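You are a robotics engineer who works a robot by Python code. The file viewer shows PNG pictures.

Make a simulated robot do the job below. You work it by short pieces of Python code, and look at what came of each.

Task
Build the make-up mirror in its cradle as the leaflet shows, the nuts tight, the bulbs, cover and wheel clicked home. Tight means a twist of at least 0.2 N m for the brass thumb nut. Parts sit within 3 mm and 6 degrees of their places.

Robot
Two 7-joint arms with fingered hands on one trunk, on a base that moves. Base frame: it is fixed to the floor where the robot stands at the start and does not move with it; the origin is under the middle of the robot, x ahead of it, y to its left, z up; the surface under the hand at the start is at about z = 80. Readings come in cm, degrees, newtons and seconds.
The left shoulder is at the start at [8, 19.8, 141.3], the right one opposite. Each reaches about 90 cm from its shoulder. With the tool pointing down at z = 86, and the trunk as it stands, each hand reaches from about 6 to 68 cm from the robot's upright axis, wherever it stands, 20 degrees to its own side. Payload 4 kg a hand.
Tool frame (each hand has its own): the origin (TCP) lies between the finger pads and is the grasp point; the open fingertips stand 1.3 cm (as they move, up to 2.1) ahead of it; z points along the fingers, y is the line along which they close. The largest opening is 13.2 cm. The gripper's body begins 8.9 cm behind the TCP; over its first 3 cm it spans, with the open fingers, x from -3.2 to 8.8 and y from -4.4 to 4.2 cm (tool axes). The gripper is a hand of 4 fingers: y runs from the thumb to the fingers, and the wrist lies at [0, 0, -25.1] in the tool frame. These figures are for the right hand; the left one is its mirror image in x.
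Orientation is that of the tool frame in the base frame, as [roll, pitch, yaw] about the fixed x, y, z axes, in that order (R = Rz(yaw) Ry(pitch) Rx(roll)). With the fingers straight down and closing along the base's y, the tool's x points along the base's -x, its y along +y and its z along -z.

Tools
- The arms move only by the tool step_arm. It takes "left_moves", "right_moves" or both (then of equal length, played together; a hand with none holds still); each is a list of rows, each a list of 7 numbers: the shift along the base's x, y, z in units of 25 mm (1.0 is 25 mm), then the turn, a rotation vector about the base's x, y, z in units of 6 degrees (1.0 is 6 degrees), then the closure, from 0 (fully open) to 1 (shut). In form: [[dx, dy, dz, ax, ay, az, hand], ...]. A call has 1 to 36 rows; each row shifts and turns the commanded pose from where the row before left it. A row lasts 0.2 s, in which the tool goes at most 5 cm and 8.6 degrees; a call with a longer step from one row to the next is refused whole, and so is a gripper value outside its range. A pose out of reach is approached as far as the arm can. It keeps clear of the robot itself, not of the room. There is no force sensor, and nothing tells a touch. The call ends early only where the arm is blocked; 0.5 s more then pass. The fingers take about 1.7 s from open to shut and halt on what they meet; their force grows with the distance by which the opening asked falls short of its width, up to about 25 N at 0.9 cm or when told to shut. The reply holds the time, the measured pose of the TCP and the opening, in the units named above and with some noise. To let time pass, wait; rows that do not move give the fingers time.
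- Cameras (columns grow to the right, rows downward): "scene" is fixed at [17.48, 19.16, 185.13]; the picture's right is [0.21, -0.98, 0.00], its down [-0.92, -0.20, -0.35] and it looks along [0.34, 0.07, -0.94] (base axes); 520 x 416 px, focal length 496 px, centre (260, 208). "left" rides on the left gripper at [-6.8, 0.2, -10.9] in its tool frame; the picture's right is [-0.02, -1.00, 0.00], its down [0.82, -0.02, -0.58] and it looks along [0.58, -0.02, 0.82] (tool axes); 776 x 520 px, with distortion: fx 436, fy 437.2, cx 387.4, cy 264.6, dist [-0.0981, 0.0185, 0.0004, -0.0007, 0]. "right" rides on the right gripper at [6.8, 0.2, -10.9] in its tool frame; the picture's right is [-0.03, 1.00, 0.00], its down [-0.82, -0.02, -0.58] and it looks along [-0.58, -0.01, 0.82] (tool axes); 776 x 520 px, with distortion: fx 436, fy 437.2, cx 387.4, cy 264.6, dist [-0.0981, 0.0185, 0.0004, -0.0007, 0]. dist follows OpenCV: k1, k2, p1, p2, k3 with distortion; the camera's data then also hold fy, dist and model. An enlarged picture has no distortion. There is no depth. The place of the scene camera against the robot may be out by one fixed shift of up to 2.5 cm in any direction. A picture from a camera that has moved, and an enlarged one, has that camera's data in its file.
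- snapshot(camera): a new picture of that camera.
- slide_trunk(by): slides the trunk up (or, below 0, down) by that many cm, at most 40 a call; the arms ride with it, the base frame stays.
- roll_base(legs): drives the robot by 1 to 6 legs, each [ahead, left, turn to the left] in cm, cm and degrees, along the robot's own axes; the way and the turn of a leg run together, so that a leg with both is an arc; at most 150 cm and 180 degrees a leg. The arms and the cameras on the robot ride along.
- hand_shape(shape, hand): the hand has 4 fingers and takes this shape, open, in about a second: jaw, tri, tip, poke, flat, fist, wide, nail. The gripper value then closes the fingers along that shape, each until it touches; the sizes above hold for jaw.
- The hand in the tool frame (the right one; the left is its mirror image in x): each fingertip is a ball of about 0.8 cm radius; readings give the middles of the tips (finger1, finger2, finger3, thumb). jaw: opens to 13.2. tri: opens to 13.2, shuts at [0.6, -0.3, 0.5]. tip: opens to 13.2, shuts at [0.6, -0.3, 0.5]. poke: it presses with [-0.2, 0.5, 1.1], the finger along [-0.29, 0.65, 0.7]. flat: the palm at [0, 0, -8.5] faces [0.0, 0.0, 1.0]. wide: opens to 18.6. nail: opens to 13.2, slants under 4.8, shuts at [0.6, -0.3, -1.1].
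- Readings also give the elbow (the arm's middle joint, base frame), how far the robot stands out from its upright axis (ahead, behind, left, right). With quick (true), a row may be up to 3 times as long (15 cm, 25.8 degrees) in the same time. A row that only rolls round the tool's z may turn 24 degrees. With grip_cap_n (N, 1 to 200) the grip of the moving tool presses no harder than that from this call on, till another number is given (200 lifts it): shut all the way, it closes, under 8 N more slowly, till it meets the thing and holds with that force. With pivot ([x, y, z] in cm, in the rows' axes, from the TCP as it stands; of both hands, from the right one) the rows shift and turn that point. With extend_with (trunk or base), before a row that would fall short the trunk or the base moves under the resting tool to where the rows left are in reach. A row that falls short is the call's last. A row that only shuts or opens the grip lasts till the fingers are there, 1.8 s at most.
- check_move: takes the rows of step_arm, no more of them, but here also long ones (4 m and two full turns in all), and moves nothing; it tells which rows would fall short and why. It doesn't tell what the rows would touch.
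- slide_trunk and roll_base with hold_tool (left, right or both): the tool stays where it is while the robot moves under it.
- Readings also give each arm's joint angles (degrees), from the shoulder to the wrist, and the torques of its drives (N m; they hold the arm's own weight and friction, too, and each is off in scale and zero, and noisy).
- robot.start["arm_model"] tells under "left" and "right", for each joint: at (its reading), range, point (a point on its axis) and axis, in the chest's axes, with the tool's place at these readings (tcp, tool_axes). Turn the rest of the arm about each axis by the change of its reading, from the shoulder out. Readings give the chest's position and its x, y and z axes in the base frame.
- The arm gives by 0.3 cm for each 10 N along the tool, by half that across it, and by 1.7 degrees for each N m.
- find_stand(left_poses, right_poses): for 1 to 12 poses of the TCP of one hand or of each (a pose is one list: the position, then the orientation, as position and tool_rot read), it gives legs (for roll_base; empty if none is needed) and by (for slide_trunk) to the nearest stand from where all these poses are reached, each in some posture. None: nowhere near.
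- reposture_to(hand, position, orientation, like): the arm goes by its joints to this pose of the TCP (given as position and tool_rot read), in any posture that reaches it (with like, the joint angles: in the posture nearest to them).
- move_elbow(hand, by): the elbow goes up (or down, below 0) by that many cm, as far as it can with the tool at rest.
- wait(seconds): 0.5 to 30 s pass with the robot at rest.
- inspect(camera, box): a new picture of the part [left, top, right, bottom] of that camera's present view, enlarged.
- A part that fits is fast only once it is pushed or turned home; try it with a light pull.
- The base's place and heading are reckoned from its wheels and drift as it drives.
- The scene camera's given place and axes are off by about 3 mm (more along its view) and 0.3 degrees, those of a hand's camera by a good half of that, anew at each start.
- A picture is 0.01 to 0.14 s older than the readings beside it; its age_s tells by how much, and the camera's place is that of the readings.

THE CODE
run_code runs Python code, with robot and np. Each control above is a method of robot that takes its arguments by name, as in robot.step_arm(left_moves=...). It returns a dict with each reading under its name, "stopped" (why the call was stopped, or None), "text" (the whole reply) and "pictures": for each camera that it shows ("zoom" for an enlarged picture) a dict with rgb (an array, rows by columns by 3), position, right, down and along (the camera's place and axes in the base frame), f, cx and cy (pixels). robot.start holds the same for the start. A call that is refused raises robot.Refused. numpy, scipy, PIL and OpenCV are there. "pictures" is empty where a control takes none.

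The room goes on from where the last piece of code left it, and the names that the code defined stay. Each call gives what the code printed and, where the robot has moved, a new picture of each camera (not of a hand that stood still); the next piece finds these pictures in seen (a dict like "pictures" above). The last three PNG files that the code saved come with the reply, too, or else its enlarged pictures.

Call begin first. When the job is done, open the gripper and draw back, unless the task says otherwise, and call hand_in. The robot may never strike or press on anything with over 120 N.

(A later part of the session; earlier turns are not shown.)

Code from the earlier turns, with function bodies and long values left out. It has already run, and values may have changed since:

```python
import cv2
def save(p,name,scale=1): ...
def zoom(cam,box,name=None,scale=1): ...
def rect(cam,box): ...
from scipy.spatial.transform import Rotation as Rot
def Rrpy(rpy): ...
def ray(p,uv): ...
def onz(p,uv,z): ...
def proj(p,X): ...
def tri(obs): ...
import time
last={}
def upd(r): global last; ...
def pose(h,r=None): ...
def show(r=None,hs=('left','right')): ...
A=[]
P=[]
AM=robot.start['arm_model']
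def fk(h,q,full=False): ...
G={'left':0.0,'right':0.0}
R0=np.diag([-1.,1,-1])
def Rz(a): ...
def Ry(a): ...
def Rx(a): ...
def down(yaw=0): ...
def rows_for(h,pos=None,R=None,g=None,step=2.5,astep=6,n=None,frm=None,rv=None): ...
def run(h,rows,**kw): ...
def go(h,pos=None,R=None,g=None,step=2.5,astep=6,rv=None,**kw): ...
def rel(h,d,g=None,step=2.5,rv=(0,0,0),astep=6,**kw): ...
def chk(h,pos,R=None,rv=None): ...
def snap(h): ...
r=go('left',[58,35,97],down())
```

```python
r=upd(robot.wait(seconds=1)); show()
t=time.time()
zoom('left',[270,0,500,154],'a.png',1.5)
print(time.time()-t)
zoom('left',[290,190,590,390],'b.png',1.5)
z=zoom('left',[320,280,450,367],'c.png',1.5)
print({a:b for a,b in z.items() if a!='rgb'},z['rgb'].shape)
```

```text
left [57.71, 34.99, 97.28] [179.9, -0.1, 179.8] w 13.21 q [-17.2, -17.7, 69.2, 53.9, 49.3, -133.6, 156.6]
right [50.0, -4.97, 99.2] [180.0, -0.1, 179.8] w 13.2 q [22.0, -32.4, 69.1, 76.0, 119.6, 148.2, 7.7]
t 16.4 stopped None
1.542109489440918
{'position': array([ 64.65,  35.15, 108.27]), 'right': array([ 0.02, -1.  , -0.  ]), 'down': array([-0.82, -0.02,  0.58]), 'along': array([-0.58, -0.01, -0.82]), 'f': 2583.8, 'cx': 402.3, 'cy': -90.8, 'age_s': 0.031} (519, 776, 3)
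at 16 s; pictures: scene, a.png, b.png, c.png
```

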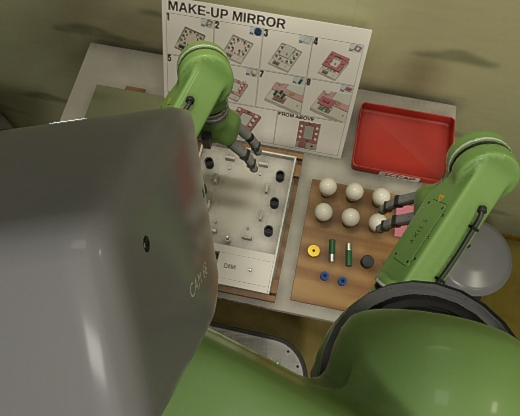

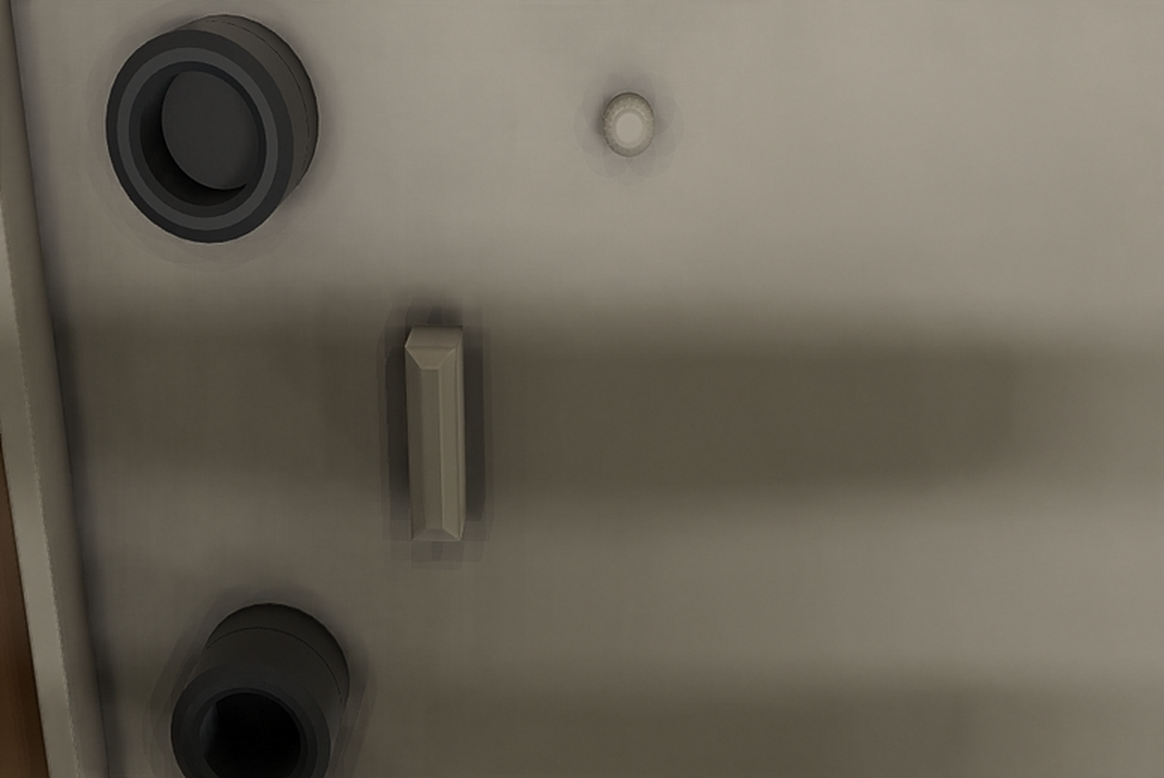

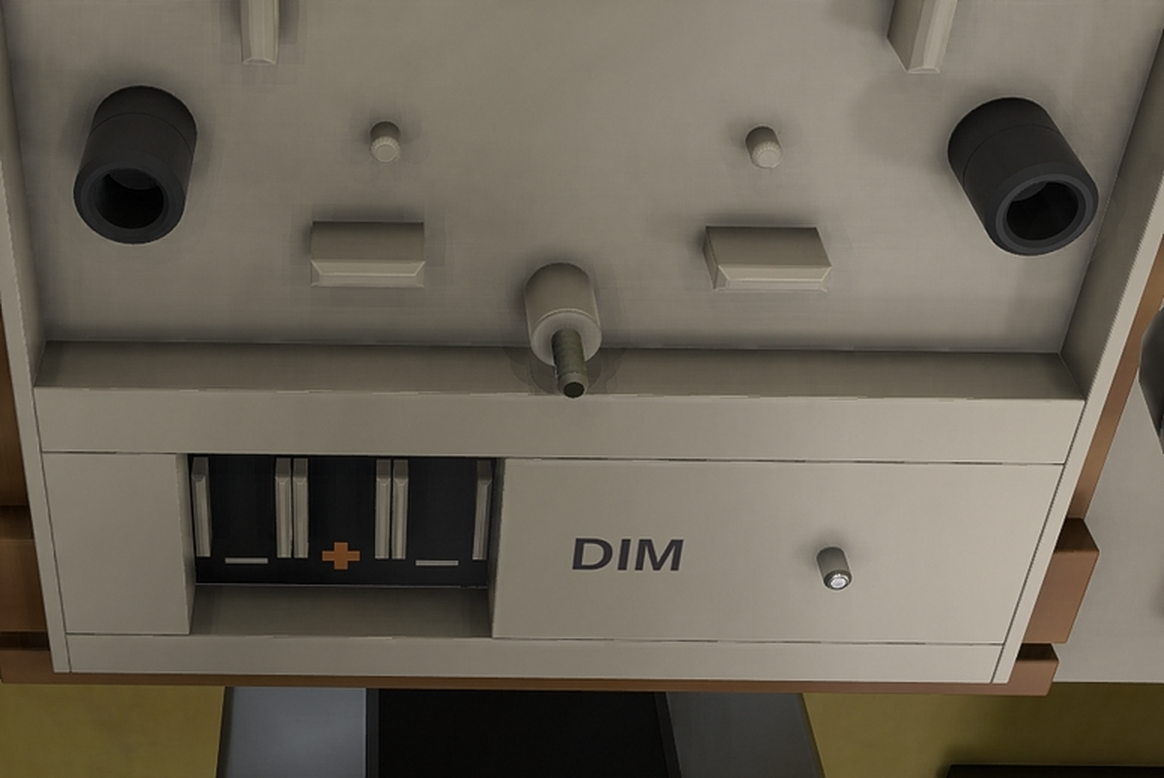

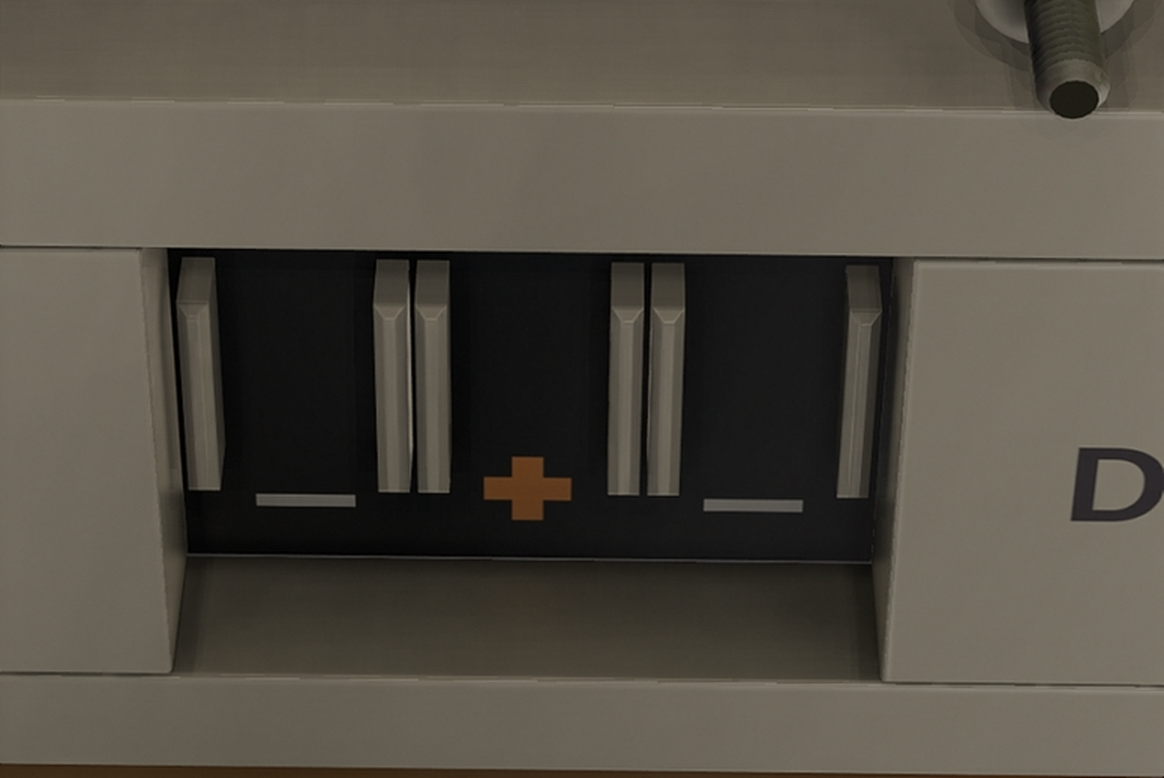

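```python
def settle(t=0.5): return upd(robot.wait(seconds=t))
def zoomat(h,X,mag=4,full=None,name=None,scale=1):
    p=full or snap(h)
    H,W=p['rgb'].shape[:2]
    u,v=proj(p,X); w=W/mag;hh=H/mag
    l=np.clip(u-w/2,0,W-w);t=np.clip(v-hh/2,0,H-hh)
    z=zoom(h,[round(l),round(t),round(l+w),round(t+hh)],name,scale); z['cam']=h
    return z
def view(h,X=None,mag=1.7):
    settle(0.5)
    p=snap(h);p['cam']=h;p['tool']=pose(h)
    out=[p]
    if X is not None:
        z=zoomat(h,X,mag,p);z['tool']=p['tool'];out.append(z)
    return out
VL=[]
C0=np.array([55,33,82.])
VL.append(view('left',C0))
for pos,R in [([60,29,94],down(-45)),([54,27,96],down(-90)),([49,30,95],down(-135)),([47,33,96],down(-180)),([51,38,95],down(-225)),([54,39,96],down(-270))]:
    c=chk('left',pos,R)
    if not c.startswith('every'): print(pos,c);continue
    go('left',pos,R); VL.append(view('left',C0)); show(hs=['left'])
def sheet(ims,name,cols=3,scale=0.66):
    ims=[i['rgb'] if isinstance(i,dict) else i for i in ims]
    H=max(i.shape[0] for i in ims);W=max(i.shape[1] for i in ims)
    rows=(len(ims)+cols-1)//cols
    o=np.zeros((rows*H,cols*W,3),np.uint8)
    for k,i in enumerate(ims): o[k//cols*H:k//cols*H+i.shape[0],k%cols*W:k%cols*W+i.shape[1]]=i
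    save(o,name,scale)
sheet([v[1] for v in VL],'a.png')
```

```text
left [60.19, 28.98, 93.81] [-179.7, 0.2, 135.3] w 13.21 q [-23.3, -3.1, 53.0, 52.2, 45.7, -127.4, 114.2]
t 19.5 stopped None
left [54.1, 27.04, 95.98] [-179.9, 0.2, 90.0] w 13.21 q [-29.4, -14.1, 58.7, 64.0, 53.5, -139.2, 83.0]
t 22.2 stopped None
left [48.84, 29.97, 95.04] [179.8, -0.1, 44.9] w 13.21 q [-29.6, -24.7, 55.3, 81.0, 57.4, -144.6, 42.0]
t 24.8 stopped None
left [47.18, 33.14, 95.89] [179.8, -0.1, 0.2] w 13.21 q [-26.1, -28.8, 52.9, 89.7, 62.3, -150.4, -1.3]
t 27.2 stopped None
OFF left 0.32 [50.72 38.04 95.15] wanted [51 38 95]
left [50.72, 38.03, 95.14] [-179.7, 0.0, -45.1] w 13.21 q [-16.0, -21.3, 43.8, 91.5, 62.3, -151.0, -56.4]
t 29.9 stopped None
left [54.18, 38.95, 95.95] [179.8, 0.0, -89.9] w 13.21 q [-12.9, -13.2, 40.0, 88.0, 64.6, -153.2, -102.3]
t 32.3 stopped None
at 32 s; pictures: scene, left, a.png
```

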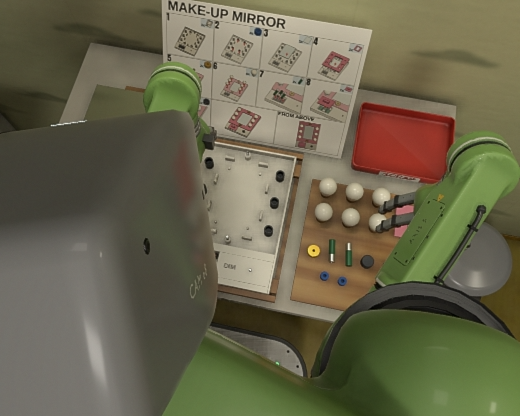

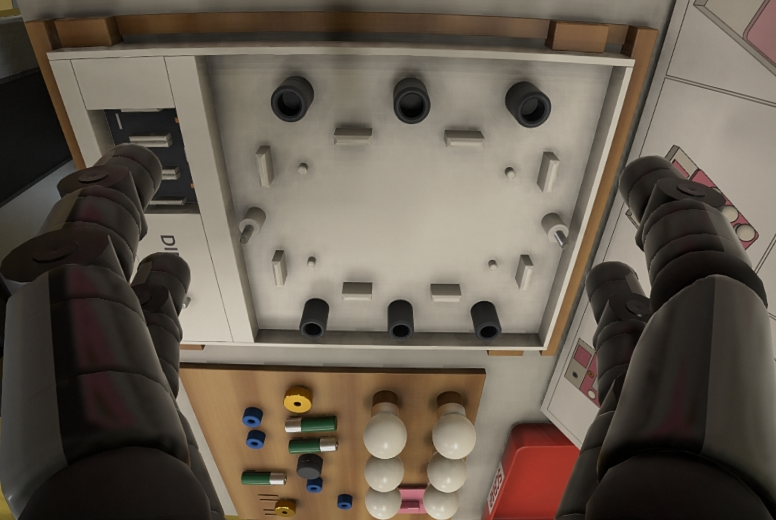

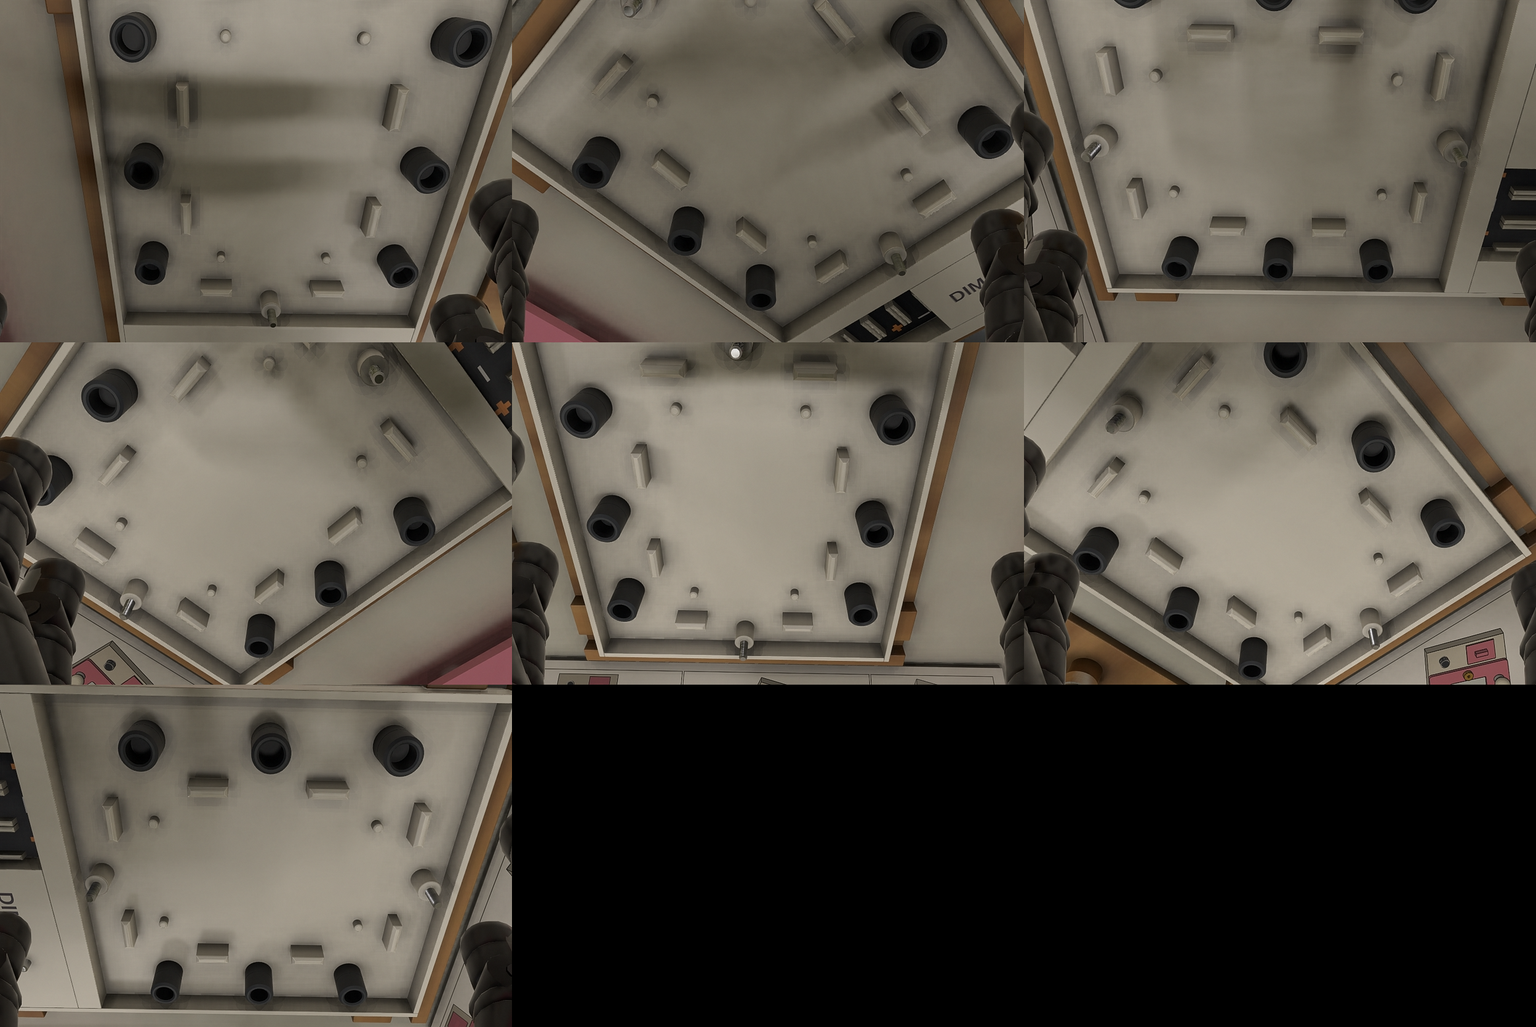

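```python
for pos,R in [([55,33,97],Rx(28)@down(-270)),([54,43,94],Rx(-20)@down(-270)),([52,33,97],down(-225)),([55,33,97],Ry(28)@down(-180)),([46,33,94],Ry(-22)@down(-180))]:
    c=chk('left',pos,R)
    if not c.startswith('every'): print(pos,c);continue
    go('left',pos,R); VL.append(view('left',C0)); show(hs=['left'])
sheet([v[1] for v in VL[7:]],'a.png')
p=VL[6][0];p0=VL[0][0]
for a,b in [((292,101),(324,238)),((411,103),(315,147)),((531,108),(304,25)),((312,325),(559,241)),((401,326),(584,151)),((488,327),(617,35))]:
    print(tri([(p,a),(p0,b)]))
```

```text
left [54.98, 33.14, 97.05] [-180.0, 28.1, -89.9] w 13.21 q [-35.5, -1.4, 44.6, 59.4, 45.7, -160.7, -81.9]
t 34.3 stopped None
left [54.11, 43.05, 93.98] [-179.9, -19.8, -90.4] w 13.21 q [7.2, -15.9, 37.7, 85.0, 73.5, -138.3, -128.4]
t 37.0 stopped None
left [51.91, 32.88, 97.02] [-179.9, -0.3, -44.6] w 13.21 q [-23.3, -21.9, 54.8, 78.1, 56.6, -143.6, -54.6]
t 39.6 stopped None
left [54.87, 32.95, 96.91] [179.9, 28.2, -0.2] w 13.21 q [-16.4, 8.5, 62.7, 16.2, 71.9, -152.0, -8.6]
t 42.4 stopped None
left [46.03, 32.94, 94.25] [179.6, -22.0, 0.3] w 13.21 q [-38.3, -52.1, 57.6, 94.8, 17.2, -99.6, -21.1]
t 45.3 stopped None
(array([48.9 , 39.35, 82.76]), [array([-2.5,  2.7]), array([-2. , -2.2])])
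(array([55.4 , 39.47, 82.94]), [array([-2.1,  2.1]), array([-1.9, -1.9])])
(array([62.04, 39.56, 82.97]), [array([-0.9,  0.7]), array([-0.9, -0.9])])
(array([48.91, 22.87, 82.68]), [array([-0.7,  0.9]), array([-0.7, -1. ])])
(array([55.6 , 22.98, 82.8 ]), [array([-1.5,  1.8]), array([-1.6, -2.3])])
(array([62.27, 22.76, 82.58]), [array([-2.2,  2.3]), array([-2.7, -3.6])])
at 45 s; pictures: scene, left, a.png
```

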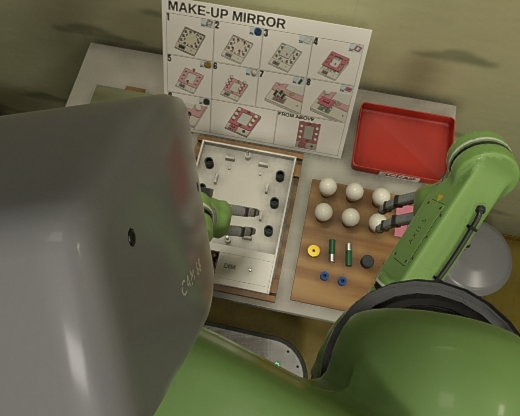

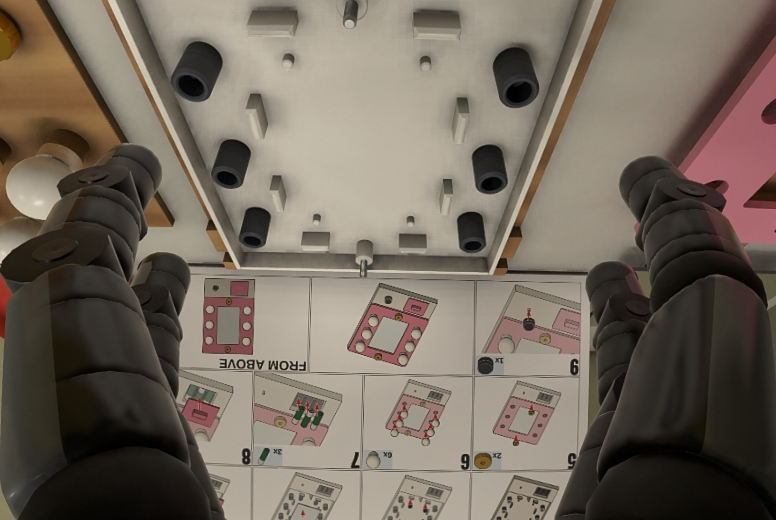

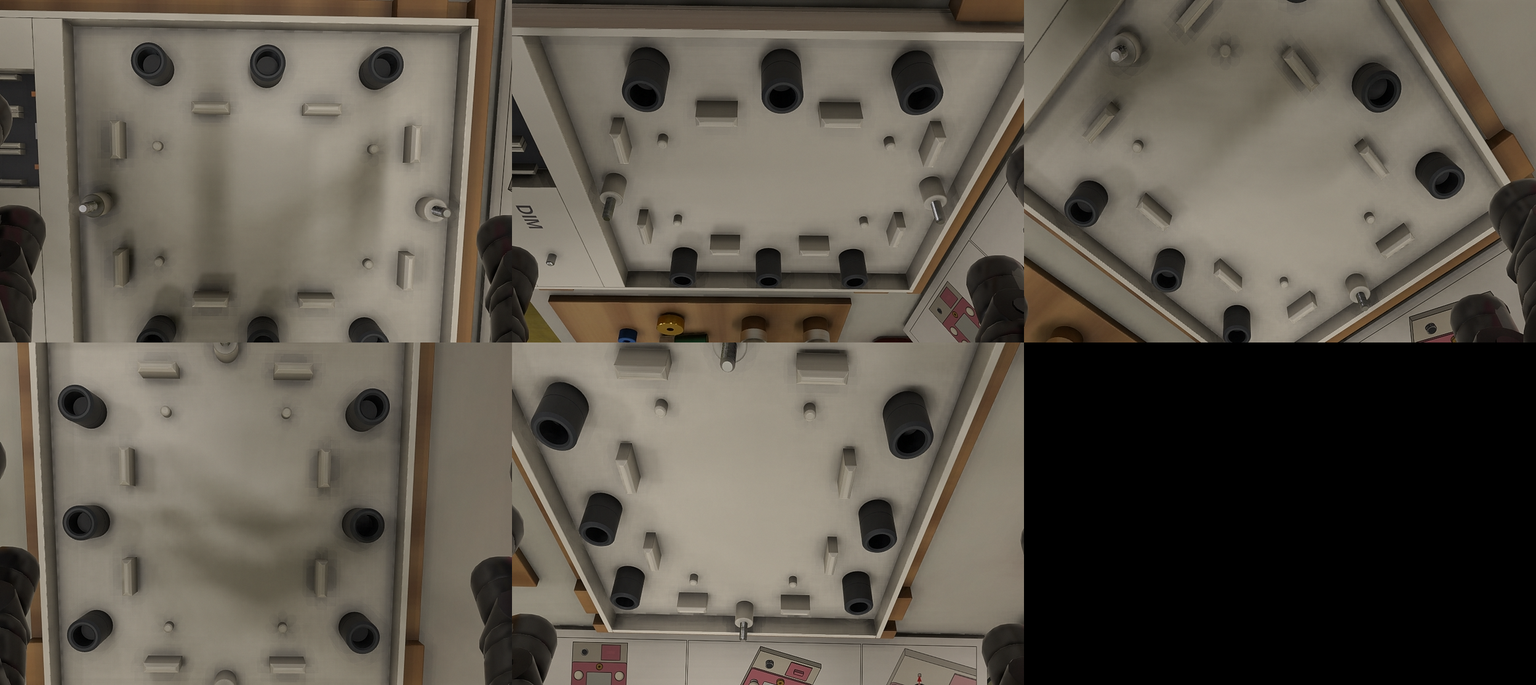

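```python
from scipy.spatial import ConvexHull
from scipy.optimize import least_squares
from scipy.ndimage import map_coordinates,gaussian_filter
CAL={'left':np.zeros(6),'right':np.zeros(6)}
def cal(p,d=None):
    if p.get('caled') and d is None: return p
    if d is None: d=CAL.get(p.get('cam'),np.zeros(6))
    Rc=np.array([p['right'],p['down'],p['along']],float).T
    U,_,Vt=np.linalg.svd(Rc);Rc=U@Vt
    Rn=Rc@Rot.from_rotvec(np.radians(d[3:6])).as_matrix()
    q=dict(p);q['position']=np.array(p['position'])+Rc@d[:3];q['right'],q['down'],q['along']=Rn.T;q['caled']=True
    return q
TH=np.linspace(0,2*np.pi,72,endpoint=False)
CIRC=np.stack([np.cos(TH),np.sin(TH),0*TH],1)
def solid(c,prof,R=None):
    P=np.vstack([CIRC*r+[0,0,z] for r,z in prof])
    if R is not None: P=P@R.T
    return P+np.array(c)
def hull(p,P):
    uv=proj(p,P);h=ConvexHull(uv);return uv[h.vertices],h.equations
def hull_samples(V,n=80):
    W=np.vstack([V,V[:1]]);seg=np.diff(W,axis=0);L=np.linalg.norm(seg,axis=1);cs=np.r_[0,np.cumsum(L)]
    s=(np.arange(n)+.5)/n*cs[-1];i=np.searchsorted(cs,s)-1
    pts=W[i]+seg[i]*((s-cs[i])/L[i])[:,None];t=seg[i]/L[i][:,None]
    nr=np.stack([t[:,1],-t[:,0]],1)
    if np.mean(np.sum(nr*(pts-V.mean(0)),1))<0:nr=-nr
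    return pts,nr
def edges(img,pts,nr,w,pol=1,thr=2.0):
    # pol=+1: brighter outward, -1 darker outward, 0 any ; img 2D or 3D
    s=np.arange(-w,w+.01,0.25)
    Q=pts[:,None,:]+nr[:,None,:]*s[None,:,None]
    H,W=img.shape[:2]
    ok=(Q[...,0].min(1)>2)&(Q[...,0].max(1)<W-3)&(Q[...,1].min(1)>2)&(Q[...,1].max(1)<H-3)
    if img.ndim==2:
        I=map_coordinates(img,[Q[...,1]-OFFS,Q[...,0]-OFFS],order=1,mode='nearest');g=np.gradient(I,axis=1)*4
        g=np.abs(g) if pol==0 else g*pol
    else:
        g=np.sqrt(sum((np.gradient(map_coordinates(img[...,c],[Q[...,1]-OFFS,Q[...,0]-OFFS],order=1,mode='nearest'),axis=1)*4)**2 for c in range(img.shape[2])))
    from scipy.ndimage import gaussian_filter1d
    g=gaussian_filter1d(g,2,axis=1)
    k=g.argmax(1);m=g.max(1)
    ok&=(m>thr)&(k>0)&(k<len(s)-1)
    return (pts+nr*s[k][:,None])[ok],ok,m
OFFS=0.0
def gray(p,s=0.7):
    return gaussian_filter(p['rgb'].astype(float).mean(2),s)
def sd(eq,E): return (E@eq[:,:2].T+eq[:,2]).max(1)
def calib(views,S0,prof0,d0,fixgeo=False,iters=(10,5,3,2),thr=3,feat=None,verbose=True):
    imgs=[feat(p) if feat else np.log(gray(p)+20)*60 for p in views]
    x=np.r_[d0,np.ravel(S0),prof0]
    def un(x): return x[:6],x[6:18].reshape(6,2),x[18:21]
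    for w in iters:
        d,Sx,(z0,z1,r)=un(x);obs=[]
        for k,p in enumerate(views):
            q=cal(p,d)
            for j in range(6):
                V,eq=hull(q,solid([*Sx[j],0],[(r,z0),(r,z1)]))
                pts,nr=hull_samples(V,50);E,ok,m=edges(imgs[k],pts,nr,w,1,thr)
                if len(E)>35: obs.append((k,j,E))
        def res(xx):
            if fixgeo: xx=np.r_[xx[:6],x[6:20],xx[6]]
            d,Sx,(z0,z1,r)=un(xx);Q=[cal(p,d) for p in views]
            return np.concatenate([sd(hull(Q[k],solid([*Sx[j],0],[(r,z0),(r,z1)]))[1],E) for k,j,E in obs])
        if fixgeo:
            s=least_squares(res,np.r_[x[:6],x[20]],loss='cauchy',f_scale=max(0.5,w/6),diff_step=None,x_scale=0.1,max_nfev=15);x=np.r_[s.x[:6],x[6:20],s.x[6]]
        else:
            s=least_squares(res,x,loss='cauchy',f_scale=max(0.5,w/6),x_scale=0.1,max_nfev=15);x=s.x
        if verbose: print(w,len(obs),np.median(np.abs(s.fun)),np.round(x[:6],3),x[18:])
    i=0;per={}
    for k,j,E in obs: per.setdefault(k,[]).append(np.abs(s.fun[i:i+len(E)]));i+=len(E)
    print({k:round(float(np.median(np.concatenate(v))),2) for k,v in per.items()})
    return un(x)
S0=np.array([[48.9,39.4],[55.5,39.5],[62.1,39.55],[48.95,22.8],[55.6,22.9],[62.2,22.95]])
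t=time.time()
dL,SOCK,SP=calib([v[1] for v in VL],S0,[80.8,82.8,1.05],np.zeros(6))
print(SOCK,time.time()-t)
```

```text
10 60 0.811824181097542 [-0.08 -0.17 -0.14 -0.26 -0.07 -0.16] [80.5  82.82  1.  ]
5 61 0.6067127929988771 [-0.01 -0.11 -0.08 -0.06 -0.22 -0.02] [80.43 82.82  1.  ]
3 50 0.3808972017439487 [ 0.01 -0.17 -0.06 -0.05 -0.31  0.12] [80.32 82.73  1.  ]
2 40 0.2724127363892421 [ 0.02 -0.2  -0.08 -0.07 -0.32  0.14] [80.28 82.69  1.  ]
{0: 0.24, 1: 0.15, 2: 0.47, 3: 0.28, 4: 0.46, 6: 0.31, 7: 0.76, 8: 0.72, 9: 0.24, 11: 0.24}
[[48.73 39.46]
 [55.43 39.49]
 [62.14 39.5 ]
 [48.79 22.83]
 [55.49 22.84]
 [62.2  22.87]] 20.344069957733154
at 45 s; pictures: none, as the robot has not moved
```

```python
def fit_solid(views,c0,prof,free=(0,1),iters=(10,5,3),pol=1,thr=3,feat=None,n=60,R=None,ret=False,mask=None):
    views=[cal(p) for p in views]
    imgs=[feat(p) if feat else np.log(gray(p)+20)*60 for p in views]
    c=np.array(c0,float);free=list(free)
    for w in iters:
        obs=[]
        for k,q in enumerate(views):
            V,eq=hull(q,solid(c,prof,R));pts,nr=hull_samples(V,n)
            if mask is not None:
                m=mask(pts,nr);pts,nr=pts[m],nr[m]
            E,ok,m=edges(imgs[k],pts,nr,w,pol,thr)
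            if len(E)>8: obs.append((k,E))
        if not obs: return None
        def res(x):
            cc=c.copy();cc[free]=x
            return np.concatenate([sd(hull(views[k],solid(cc,prof,R))[1],E) for k,E in obs])
        s=least_squares(res,c[free],loss='cauchy',f_scale=max(0.5,w/6),x_scale=0.1,max_nfev=20);c[free]=s.x
    if ret: return c,np.median(np.abs(s.fun)),len(s.fun)
    return c
CAL['left']=dL
sprof=[(SP[2],SP[0]),(SP[2],SP[1])]
for k,v in enumerate(VL):
    o=[]
    for j in range(6):
        r=fit_solid([v[1]],[*SOCK[j],0],sprof,ret=True)
        o.append('  --  ' if r is None or r[2]<45 else str(np.round((r[0][:2]-SOCK[j])*10,1)))
    print(k,*o)
```

```text
0 [-0.   0.2] [0.1 0.1] [0.1 0. ] [-0.1 -0.1] [-0.1 -0.1] [-0.2 -0.2]
1 [ 0.1 -0. ] [ 0.1 -0.1] [-0.1 -0.1] [ 0.2 -0. ] [-0.1  0. ]   --  
2 [-0.3 -0.4] [-0.2 -0.4] [-0.  -0.3]   --     --     --  
3 [-0.1  0.1] [0.1 0. ] [0.4 0.1]   --   [-0.2 -0.4]   --  
4 [0.4 0.2] [0.1 0.2] [-0.   0.2] [0.3 0.4] [0.2 0.4] [0.1 0.2]
5   --   [-1.5  0.2] [-1.8  0.3] [-1.5  0.4] [-1.7  0.4] [-1.8  0.3]
6 [0.2 0.8] [0.3 0.8] [0.4 0.8] [-0.   0.1] [0.1 0.2] [0.3 0.2]
7 [-0.4 -0.2] [-0.3 -0.2] [-0.4  0. ]   --     --     --  
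8 [-0.  -0.8] [-0.1 -0.9] [-0.3 -0.9] [-0.4 -1.4] [-0.3 -1.3] [-0.4 -1.5]
9   --   [0.2 0.5] [0.2 0.6] [-0. -0.] [0.1 0.1]   --  
10 [-1.8 -1.4] [-1.9 -1.4] [-1.9 -1.2] [-1.9 -1.8] [-1.9 -1.7] [-1.8 -1.9]
11 [ 0.1 -0.1] [-0.  -0.2] [-0.  -0.1] [-0.   0.1] [-0.1  0. ] [-0.  -0.2]
at 45 s; pictures: none, as the robot has not moved
```

```python
from scipy.sparse import lil_matrix
def ba(views,S0,prof0,d0,iters=(10,5,3,2),thr=3,feat=None,fixgeo=False):
    imgs=[feat(p) if feat else np.log(gray(p)+20)*60 for p in views]
    n=len(views)
    x=np.r_[d0,np.ravel(S0),prof0,np.tile(d0,n)]
    x0=x.copy()
    def un(x): return x[:6],x[6:18].reshape(6,2),x[18:21],x[21:].reshape(n,6)
    sig=np.array([.08,.08,.08,.2,.2,.2])
    for w in iters:
        d,Sx,(z0,z1,r),D=un(x);obs=[]
        for k,p in enumerate(views):
            q=cal(p,D[k])
            for j in range(6):
                V,eq=hull(q,solid([*Sx[j],0],[(r,z0),(r,z1)]))
                pts,nr=hull_samples(V,50);E,ok,m=edges(imgs[k],pts,nr,w,1,thr)
                if len(E)>25: obs.append((k,j,E))
        f=max(0.4,w/6)
        def res(xx):
            d,Sx,(z0,z1,r),D=un(xx);Q=[cal(p,D[k]) for k,p in enumerate(views)]
            e=np.concatenate([sd(hull(Q[k],solid([*Sx[j],0],[(r,z0),(r,z1)]))[1],E) for k,j,E in obs])
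            e=np.sign(e)*f*np.sqrt(np.log1p((e/f)**2))/0.8
            return np.r_[e,((D-d)/sig).ravel(),d/np.array([.2,.2,.2,.2,.2,.2]),(xx[6:20]-x0[6:20])*(1e3 if fixgeo else 0)]
        m=sum(len(E) for k,j,E in obs);J=lil_matrix((m+6*n+6+14,len(x)),dtype=int);i=0
        for k,j,E in obs:
            J[i:i+len(E),6+2*j:8+2*j]=1;J[i:i+len(E),18:21]=1;J[i:i+len(E),21+6*k:27+6*k]=1;i+=len(E)
        for k in range(n):
            for a in range(6): J[i,a]=1;J[i,21+6*k+a]=1;i+=1
        for a in range(20): J[i,a]=1;i+=1
        from scipy.optimize._numdiff import approx_derivative,group_columns
        grp=group_columns(J)
        for it in range(6):
            e=res(x);Jm=approx_derivative(res,x,method='2-point',abs_step=1e-4,f0=e,sparsity=(J,grp)).toarray()
            x=x-np.linalg.lstsq(Jm,e,rcond=None)[0]
        e=res(x)
        print(w,len(obs),np.median(np.abs(e[:m]))*.8,np.round(x[:6],3),x[18:21])
    return un(x)
t=time.time()
dL,SOCK,SP,DL=ba([v[1] for v in VL],SOCK,SP,dL)
print(SOCK,time.time()-t);print(DL-dL)
```

```text
10 65 0.28901124066912776 [-0.11 -0.15  0.   -0.15 -0.03 -0.12] [80.52 82.82  1.  ]
5 60 0.10616201225406115 [-0.08 -0.12  0.01 -0.01 -0.11  0.  ] [80.43 82.82  1.  ]
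3 59 0.04312444131880277 [-0.07 -0.07 -0.    0.   -0.1   0.01] [80.48 82.88  1.  ]
2 58 0.018772952194913668 [-0.07 -0.06 -0.    0.01 -0.11  0.02] [80.49 82.89  0.99]
[[48.75 39.4 ]
 [55.4  39.44]
 [62.05 39.49]
 [48.86 22.89]
 [55.5  22.92]
 [62.15 22.96]] 7.038543939590454
[[ 0.01 -0.03  0.02 -0.    0.01 -0.02]
 [ 0.01  0.02 -0.05 -0.01 -0.02 -0.02]
 [-0.02  0.01  0.07 -0.04 -0.03 -0.03]
 [-0.02 -0.    0.03  0.01  0.02 -0.03]
 [-0.04 -0.03 -0.09 -0.03 -0.01  0.02]
 [ 0.07  0.05 -0.02 -0.1  -0.02 -0.01]
 [-0.02  0.03  0.08  0.01 -0.04 -0.  ]
 [ 0.02 -0.07 -0.02  0.1  -0.04  0.06]
 [ 0.01  0.   -0.05  0.05  0.    0.01]
 [-0.01 -0.04  0.05  0.02 -0.02  0.01]
 [-0.    0.   -0.    0.    0.    0.  ]
 [-0.01  0.03 -0.01  0.    0.03  0.05]]
at 45 s; pictures: none, as the robot has not moved
```

```python
dL,SOCK,SP,DL=ba([v[1] for v in VL],SOCK,SP,dL,iters=(10,5,3,2,2,2))
np.set_printoptions(precision=3)
print(SOCK);print(DL-dL)
CAL['left']=dL
VC=[[cal(p,DL[k]) for p in v] for k,v in enumerate(VL)]
def ortho(p,c,z,half=(3,3),ppc=60,R=None):
    # up = +x, left = +y
    p=cal(p)
    a=np.linspace(half[0],-half[0],int(2*half[0]*ppc)+1);b=np.linspace(half[1],-half[1],int(2*half[1]*ppc)+1)
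    A,B=np.meshgrid(a,b,indexing='ij')
    X=np.stack([A.ravel()+c[0],B.ravel()+c[1],np.full(A.size,z)],1)
    uv=proj(p,X).reshape(*A.shape,2).astype(np.float32)
    return cv2.remap(p['rgb'],uv[...,0]-OFFS,uv[...,1]-OFFS,cv2.INTER_CUBIC)
def grid(im,c,half,ppc,step=1,col=(0,255,255)):
    im=im.copy()
    for x in np.arange(np.ceil((c[0]-half[0])/step)*step,c[0]+half[0],step):
        v=int(round((c[0]+half[0]-x)*ppc));cv2.line(im,(0,v),(8,v),col,1);cv2.putText(im,f'{x:g}',(10,v+4),0,0.38,col,1)
        for y in np.arange(np.ceil((c[1]-half[1])/step)*step,c[1]+half[1],step):
            u=int(round((c[1]+half[1]-y)*ppc));cv2.circle(im,(u,v),1,col,-1)
    for y in np.arange(np.ceil((c[1]-half[1])/step)*step,c[1]+half[1],step):
        u=int(round((c[1]+half[1]-y)*ppc));cv2.line(im,(u,0),(u,8),col,1);cv2.putText(im,f'{y:g}',(u-8,20),0,0.38,col,1)
    return im
c=(55.5,31.2);h=(12,11.5)
ims=[ortho(v[1],c,80.49,h,50).astype(float) for v in VC]
A=np.array(ims);A[A.sum(-1)==0]=np.nan
med=np.nan_to_num(np.nanmedian(A,0))
save(grid(np.clip(med*1.4,0,255).astype(np.uint8),c,h,50),'a.png')
```

```text
10 65 0.2504177956917776 [-0.06 -0.04 -0.02 -0.13 -0.12 -0.01] [80.7  83.    0.99]
5 65 0.10304588236302714 [-0.06 -0.04 -0.01 -0.01 -0.12  0.05] [80.54 82.93  0.99]
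3 65 0.035318841037808996 [-0.06 -0.04 -0.01  0.01 -0.12  0.05] [80.54 82.93  0.99]
2 64 0.018404603843989616 [-0.05 -0.03 -0.01  0.02 -0.13  0.06] [80.54 82.94  0.99]
2 64 0.010475407264354968 [-0.05 -0.03 -0.01  0.02 -0.14  0.06] [80.54 82.94  0.99]
2 64 0.008991654280237866 [-0.05 -0.03 -0.02  0.02 -0.14  0.06] [80.54 82.94  0.99]
[[48.759 39.396]
 [55.399 39.432]
 [62.04  39.468]
 [48.848 22.892]
 [55.487 22.925]
 [62.129 22.957]]
[[ 0.008 -0.032  0.02  -0.009 -0.001 -0.019]
 [ 0.013  0.017 -0.051 -0.015 -0.03  -0.022]
 [-0.019  0.012  0.066 -0.026 -0.034 -0.029]
 [-0.032 -0.013  0.026  0.009  0.019 -0.019]
 [-0.054 -0.034 -0.096 -0.02  -0.008  0.023]
 [ 0.065  0.051 -0.023 -0.099 -0.034 -0.007]
 [-0.028  0.023  0.088 -0.001 -0.06  -0.01 ]
 [ 0.007 -0.08  -0.024  0.115 -0.045  0.071]
 [ 0.002  0.01  -0.033  0.052 -0.016 -0.001]
 [-0.021 -0.041  0.044  0.033 -0.036  0.009]
 [ 0.076  0.048 -0.012 -0.015  0.089  0.017]
 [-0.026  0.034 -0.007 -0.001  0.02   0.044]]
at 45 s; pictures: a.png
```

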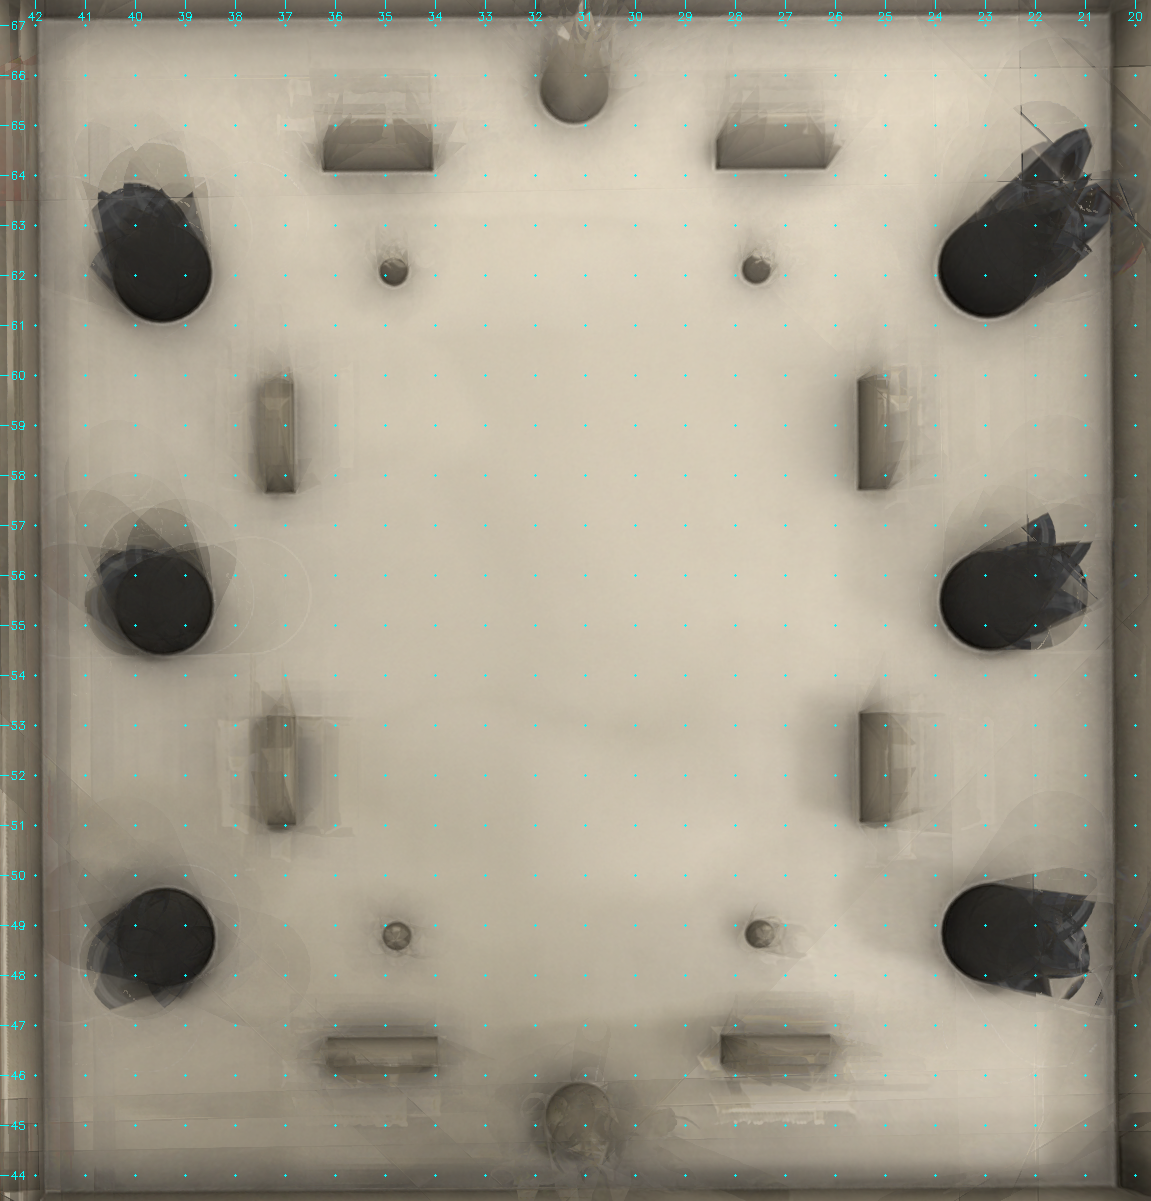

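```python
def edges(img,pts,nr,w,pol=1,thr=2.0):
    from scipy.ndimage import gaussian_filter1d
    s=np.arange(-w,w+.01,0.25)
    Q=pts[:,None,:]+nr[:,None,:]*s[None,:,None]
    H,W=img.shape[:2]
    ok=(Q[...,0].min(1)>2)&(Q[...,0].max(1)<W-3)&(Q[...,1].min(1)>2)&(Q[...,1].max(1)<H-3)
    def gr(im): return gaussian_filter1d(np.gradient(map_coordinates(im,[Q[...,1]-OFFS,Q[...,0]-OFFS],order=1,mode='nearest'),axis=1)*4,2,axis=1)
    if img.ndim==2:
        g=gr(img);g=np.abs(g) if pol==0 else g*pol
    else: g=np.sqrt(sum(gr(img[...,c])**2 for c in range(img.shape[2])))
    k=g.argmax(1);m=g.max(1)
    ok&=(m>thr)&(k>0)&(k<len(s)-1)
    kk=np.clip(k,1,len(s)-2);i=np.arange(len(k));a,b,c=g[i,kk-1],g[i,kk],g[i,kk+1]
    ds=np.clip(0.5*(a-c)/np.minimum(a-2*b+c,-1e-9),-1,1)*0.25
    return (pts+nr*(s[k]+ds)[:,None])[ok],ok,m
dL,SOCK,SP,DL=ba([v[1] for v in VL],SOCK,SP,dL,iters=(5,3,3,3))
CAL['left']=dL
VC=[[cal(p,DL[k]) for p in v] for k,v in enumerate(VL)]
print(SOCK)
def draw(p,items,scale=1.5,gain=1.0):
    p=cal(p);im=cv2.resize(np.clip(p['rgb']*gain,0,255).astype(np.uint8),None,fx=scale,fy=scale,interpolation=cv2.INTER_CUBIC)
    def P(X): return (np.atleast_2d(proj(p,X))+0.5)*scale-0.5
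    for it in items:
        col=it[-1] if isinstance(it[-1],tuple) and len(it[-1])==3 and it[0]!='x' and len(it)>3 else (0,255,255)
        if it[0]=='circ':
            cv2.polylines(im,[np.round(P(CIRC*it[2]+np.array(it[1]))*16).astype(np.int32)],True,col,1,cv2.LINE_AA,4)
        elif it[0]=='poly':
            cv2.polylines(im,[np.round(P(np.array(it[1]))*16).astype(np.int32)],bool(it[2]),col,1,cv2.LINE_AA,4)
        elif it[0]=='x':
            u,v=P(np.array(it[1]))[0];cv2.drawMarker(im,(int(round(u)),int(round(v))),(255,0,255),cv2.MARKER_CROSS,9,1)
        elif it[0]=='ruler':
            for z in np.arange(it[2][0],it[2][1]+.01,0.1):
                u,v=np.round(P([it[1][0],it[1][1],z])[0]).astype(int);big=abs(z*2-round(z*2))<.01
                cv2.line(im,(u-(6 if big else 2),v),(u+(6 if big else 2),v),col,1)
                if big: cv2.putText(im,f'{z:.1f}',(u+8,v+4),0,0.4,col,1)
    return im
full=VL[11][0]
z1=cal(zoomat('left',[47.5,28.5,81.5],4,cal(full,DL[11])),DL[11])
z2=cal(zoomat('left',[65,30,82],6,cal(full,DL[11])),DL[11])
z3=cal(zoomat('left',[50.5,25,81.5],4,cal(full,DL[11])),DL[11])
save(draw(z1,[('ruler',(48.83,27.52),(80.5,81.6)),('ruler',(46.78,28.28),(80.5,82.6)),('ruler',(45.17,31.12),(80.5,85))],gain=1.4),'a.png')
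save(draw(z2,[('ruler',(62.12,27.58),(80.5,81.6)),('ruler',(64.12,28.38),(80.5,82.6)),('ruler',(65.72,31.22),(80.5,85))],gain=1.4),'b.png')
save(draw(z3,[('ruler',(51.05,25.5),(80.5,82.6)),('ruler',SOCK[3],(80.5,83.5))],gain=1.4),'c.png')
```

```text
5 66 0.1121618590654603 [-0.116 -0.066 -0.01  -0.011 -0.044 -0.063] [80.51  82.903  0.993]
3 56 0.08377190576326943 [-0.083  0.038 -0.039 -0.003 -0.066 -0.024] [80.672 83.059  0.991]
3 57 0.08120968037816581 [-0.063  0.007 -0.026  0.005 -0.095  0.015] [80.61  83.001  0.992]
3 60 0.0810404747744879 [-0.052  0.02  -0.034  0.012 -0.122  0.042] [80.629 83.019  0.992]
[[48.769 39.393]
 [55.397 39.43 ]
 [62.027 39.467]
 [48.863 22.918]
 [55.489 22.953]
 [62.118 22.987]]
at 45 s; pictures: a.png, b.png, c.png
```

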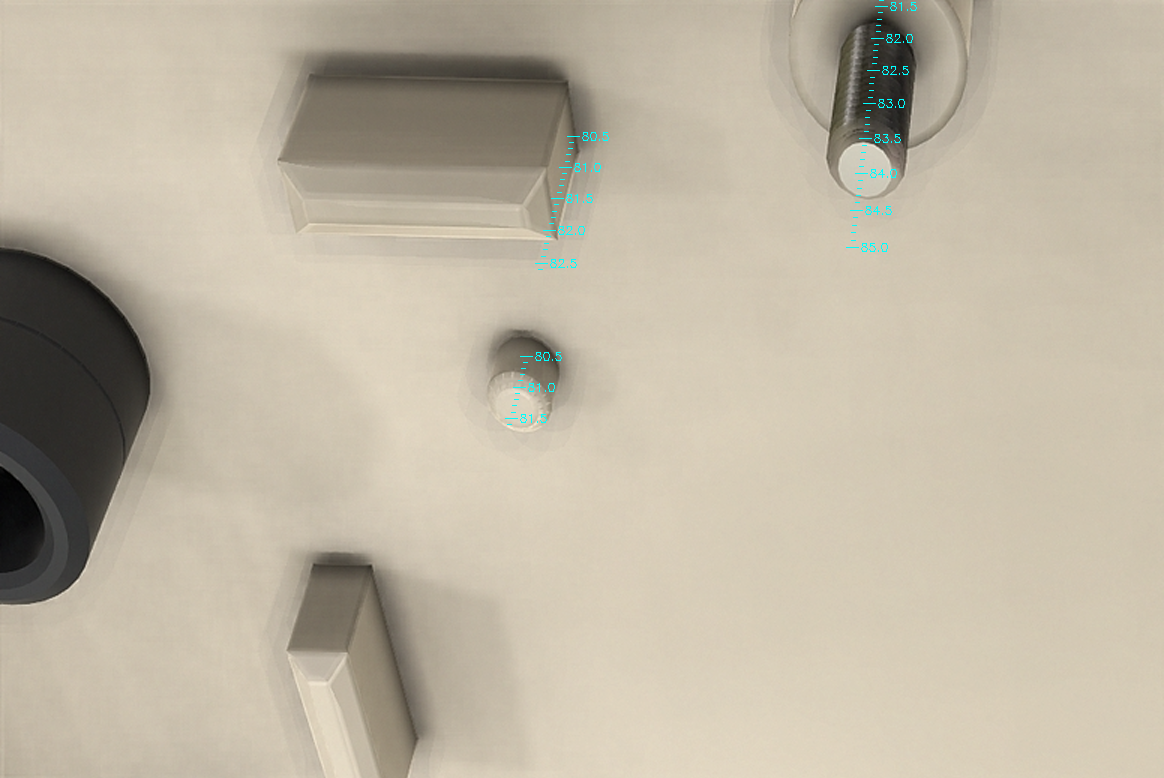

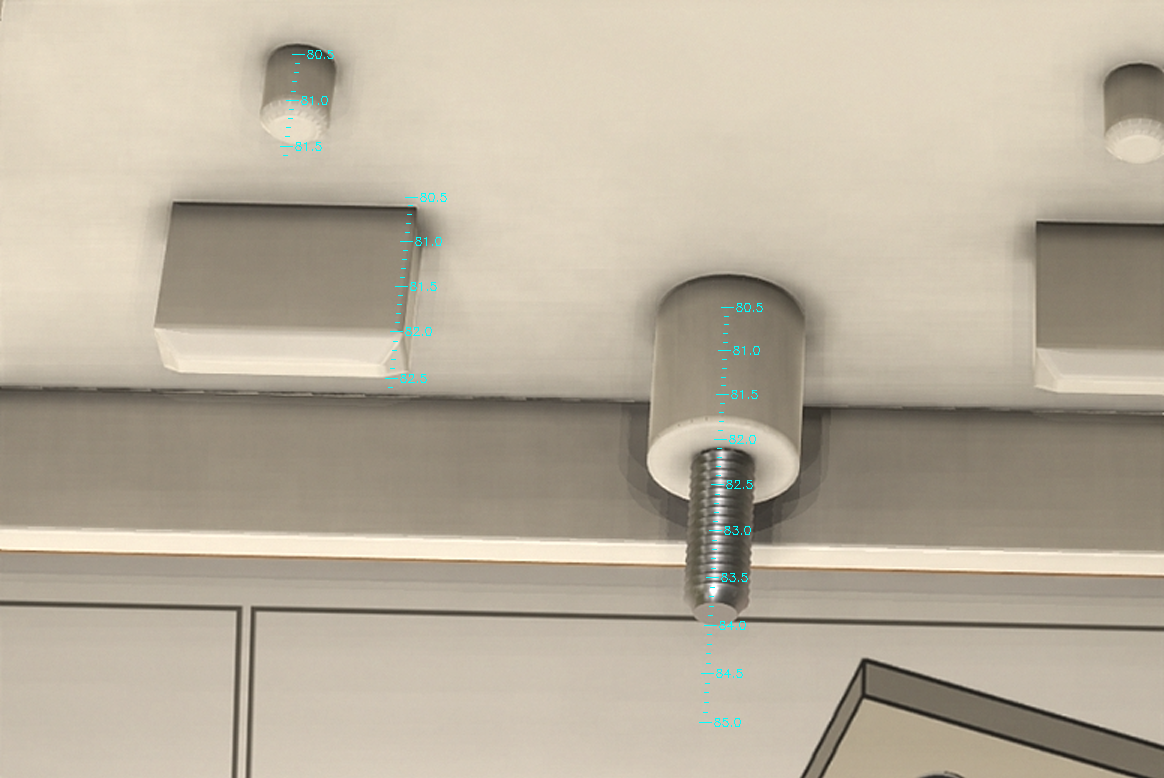

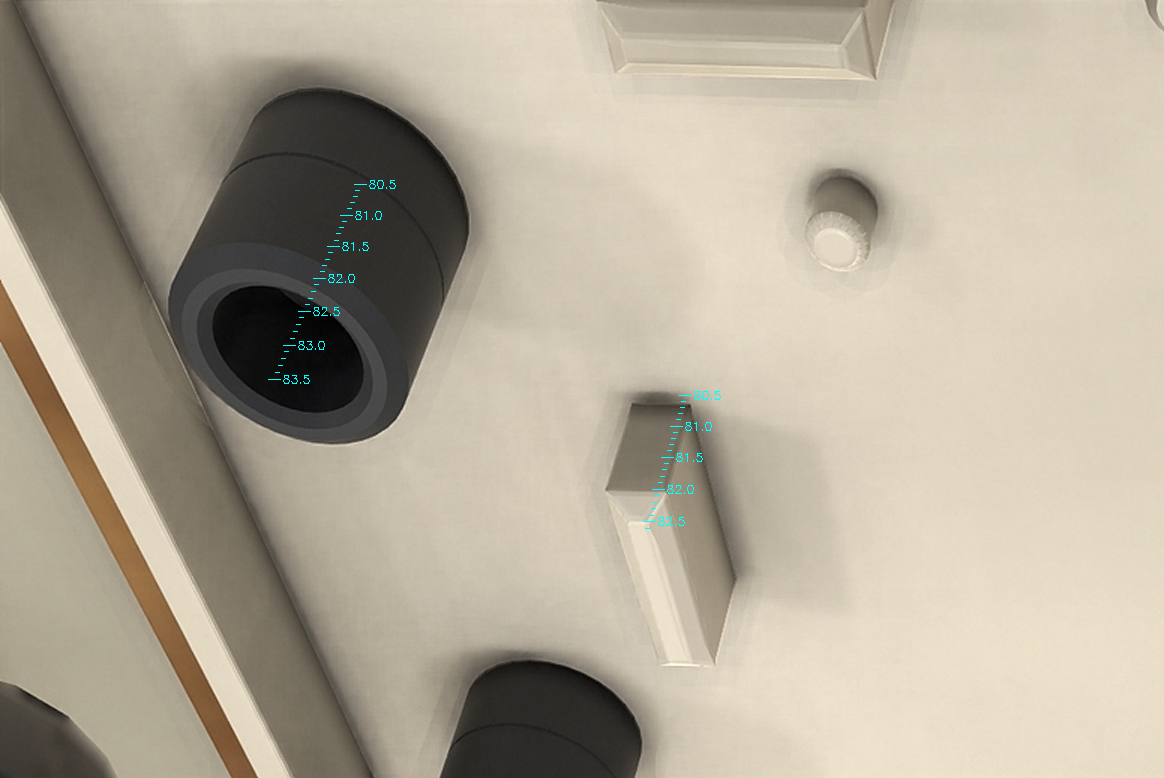

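```python
ZF=SP[0]
ctr=SOCK.mean(0);ex=(SOCK[2]-SOCK[0]+SOCK[5]-SOCK[3]);yaw0=np.degrees(np.arctan2(ex[1],ex[0]))
print(ctr,yaw0,(SOCK-ctr)@Rz(yaw0)[:2,:2])
np.set_printoptions(precision=2)
go('left',[47,33,97],down(-180))
go('right',[42,-12,100],down(0))
r=upd(robot.roll_base(legs=[[0,-14,0]]));print(r['text'])
```

```text
[55.444 31.191] 0.3097107847669658 [[-6.63   8.238]
 [-0.002  8.239]
 [ 6.628  8.24 ]
 [-6.626 -8.238]
 [ 0.    -8.238]
 [ 6.63  -8.24 ]]
OFF right 0.4 [ 42.06 -11.98  99.6 ] wanted [ 42 -12 100]
time_s: 50.0
left_position: [47.09, 19.02, 96.91]
left_tool_rot: [-179.8, -0.3, -0.1]
left_grip_width: 13.21
left_shape: jaw
left_fingertips: [[-1.82, 7.41, 0.49], [1.85, 7.42, 0.54], [1.74, -7.43, 0.45], [-1.86, -7.37, 0.56]]
left_joint angles: [-26.5, -40.5, 72.4, 74.8, 50.3, -135.2, -12.9]
left_joint torques: [1.34, 4.65, 11.36, 4.92, -0.25, 0.04, 0.03]
left_elbow: [19.88, 32.9, 116.76]
right_position: [42.02, -25.99, 99.51]
right_tool_rot: [179.8, 0.0, -179.7]
right_grip_width: 13.2
right_shape: jaw
right_fingertips: [[1.67, 7.36, 0.49], [-1.81, 7.4, 0.49], [-1.82, -7.42, 0.5], [1.77, -7.42, 0.52]]
right_joint angles: [40.0, -37.7, 66.9, 84.8, 117.1, 151.4, -13.6]
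right_joint torques: [-0.46, 3.75, 9.85, 6.51, -0.06, 0.08, -0.1]
right_elbow: [19.57, -6.86, 115.93]
trunk travel left (down, up): [-82.8, 1.2]
robot x, y, heading: [10.52, 13.53, -0.2]
stands out: [41.5, 27.5, 31.9, 47.8]
chest position: [10.8, 13.19, 141.8]
chest axes: [[1.0, -0.0043, -0.001], [0.0043, 1.0, 0.0024], [0.001, -0.0024, 1.0]]
at 50 s; pictures: scene, right, left
```

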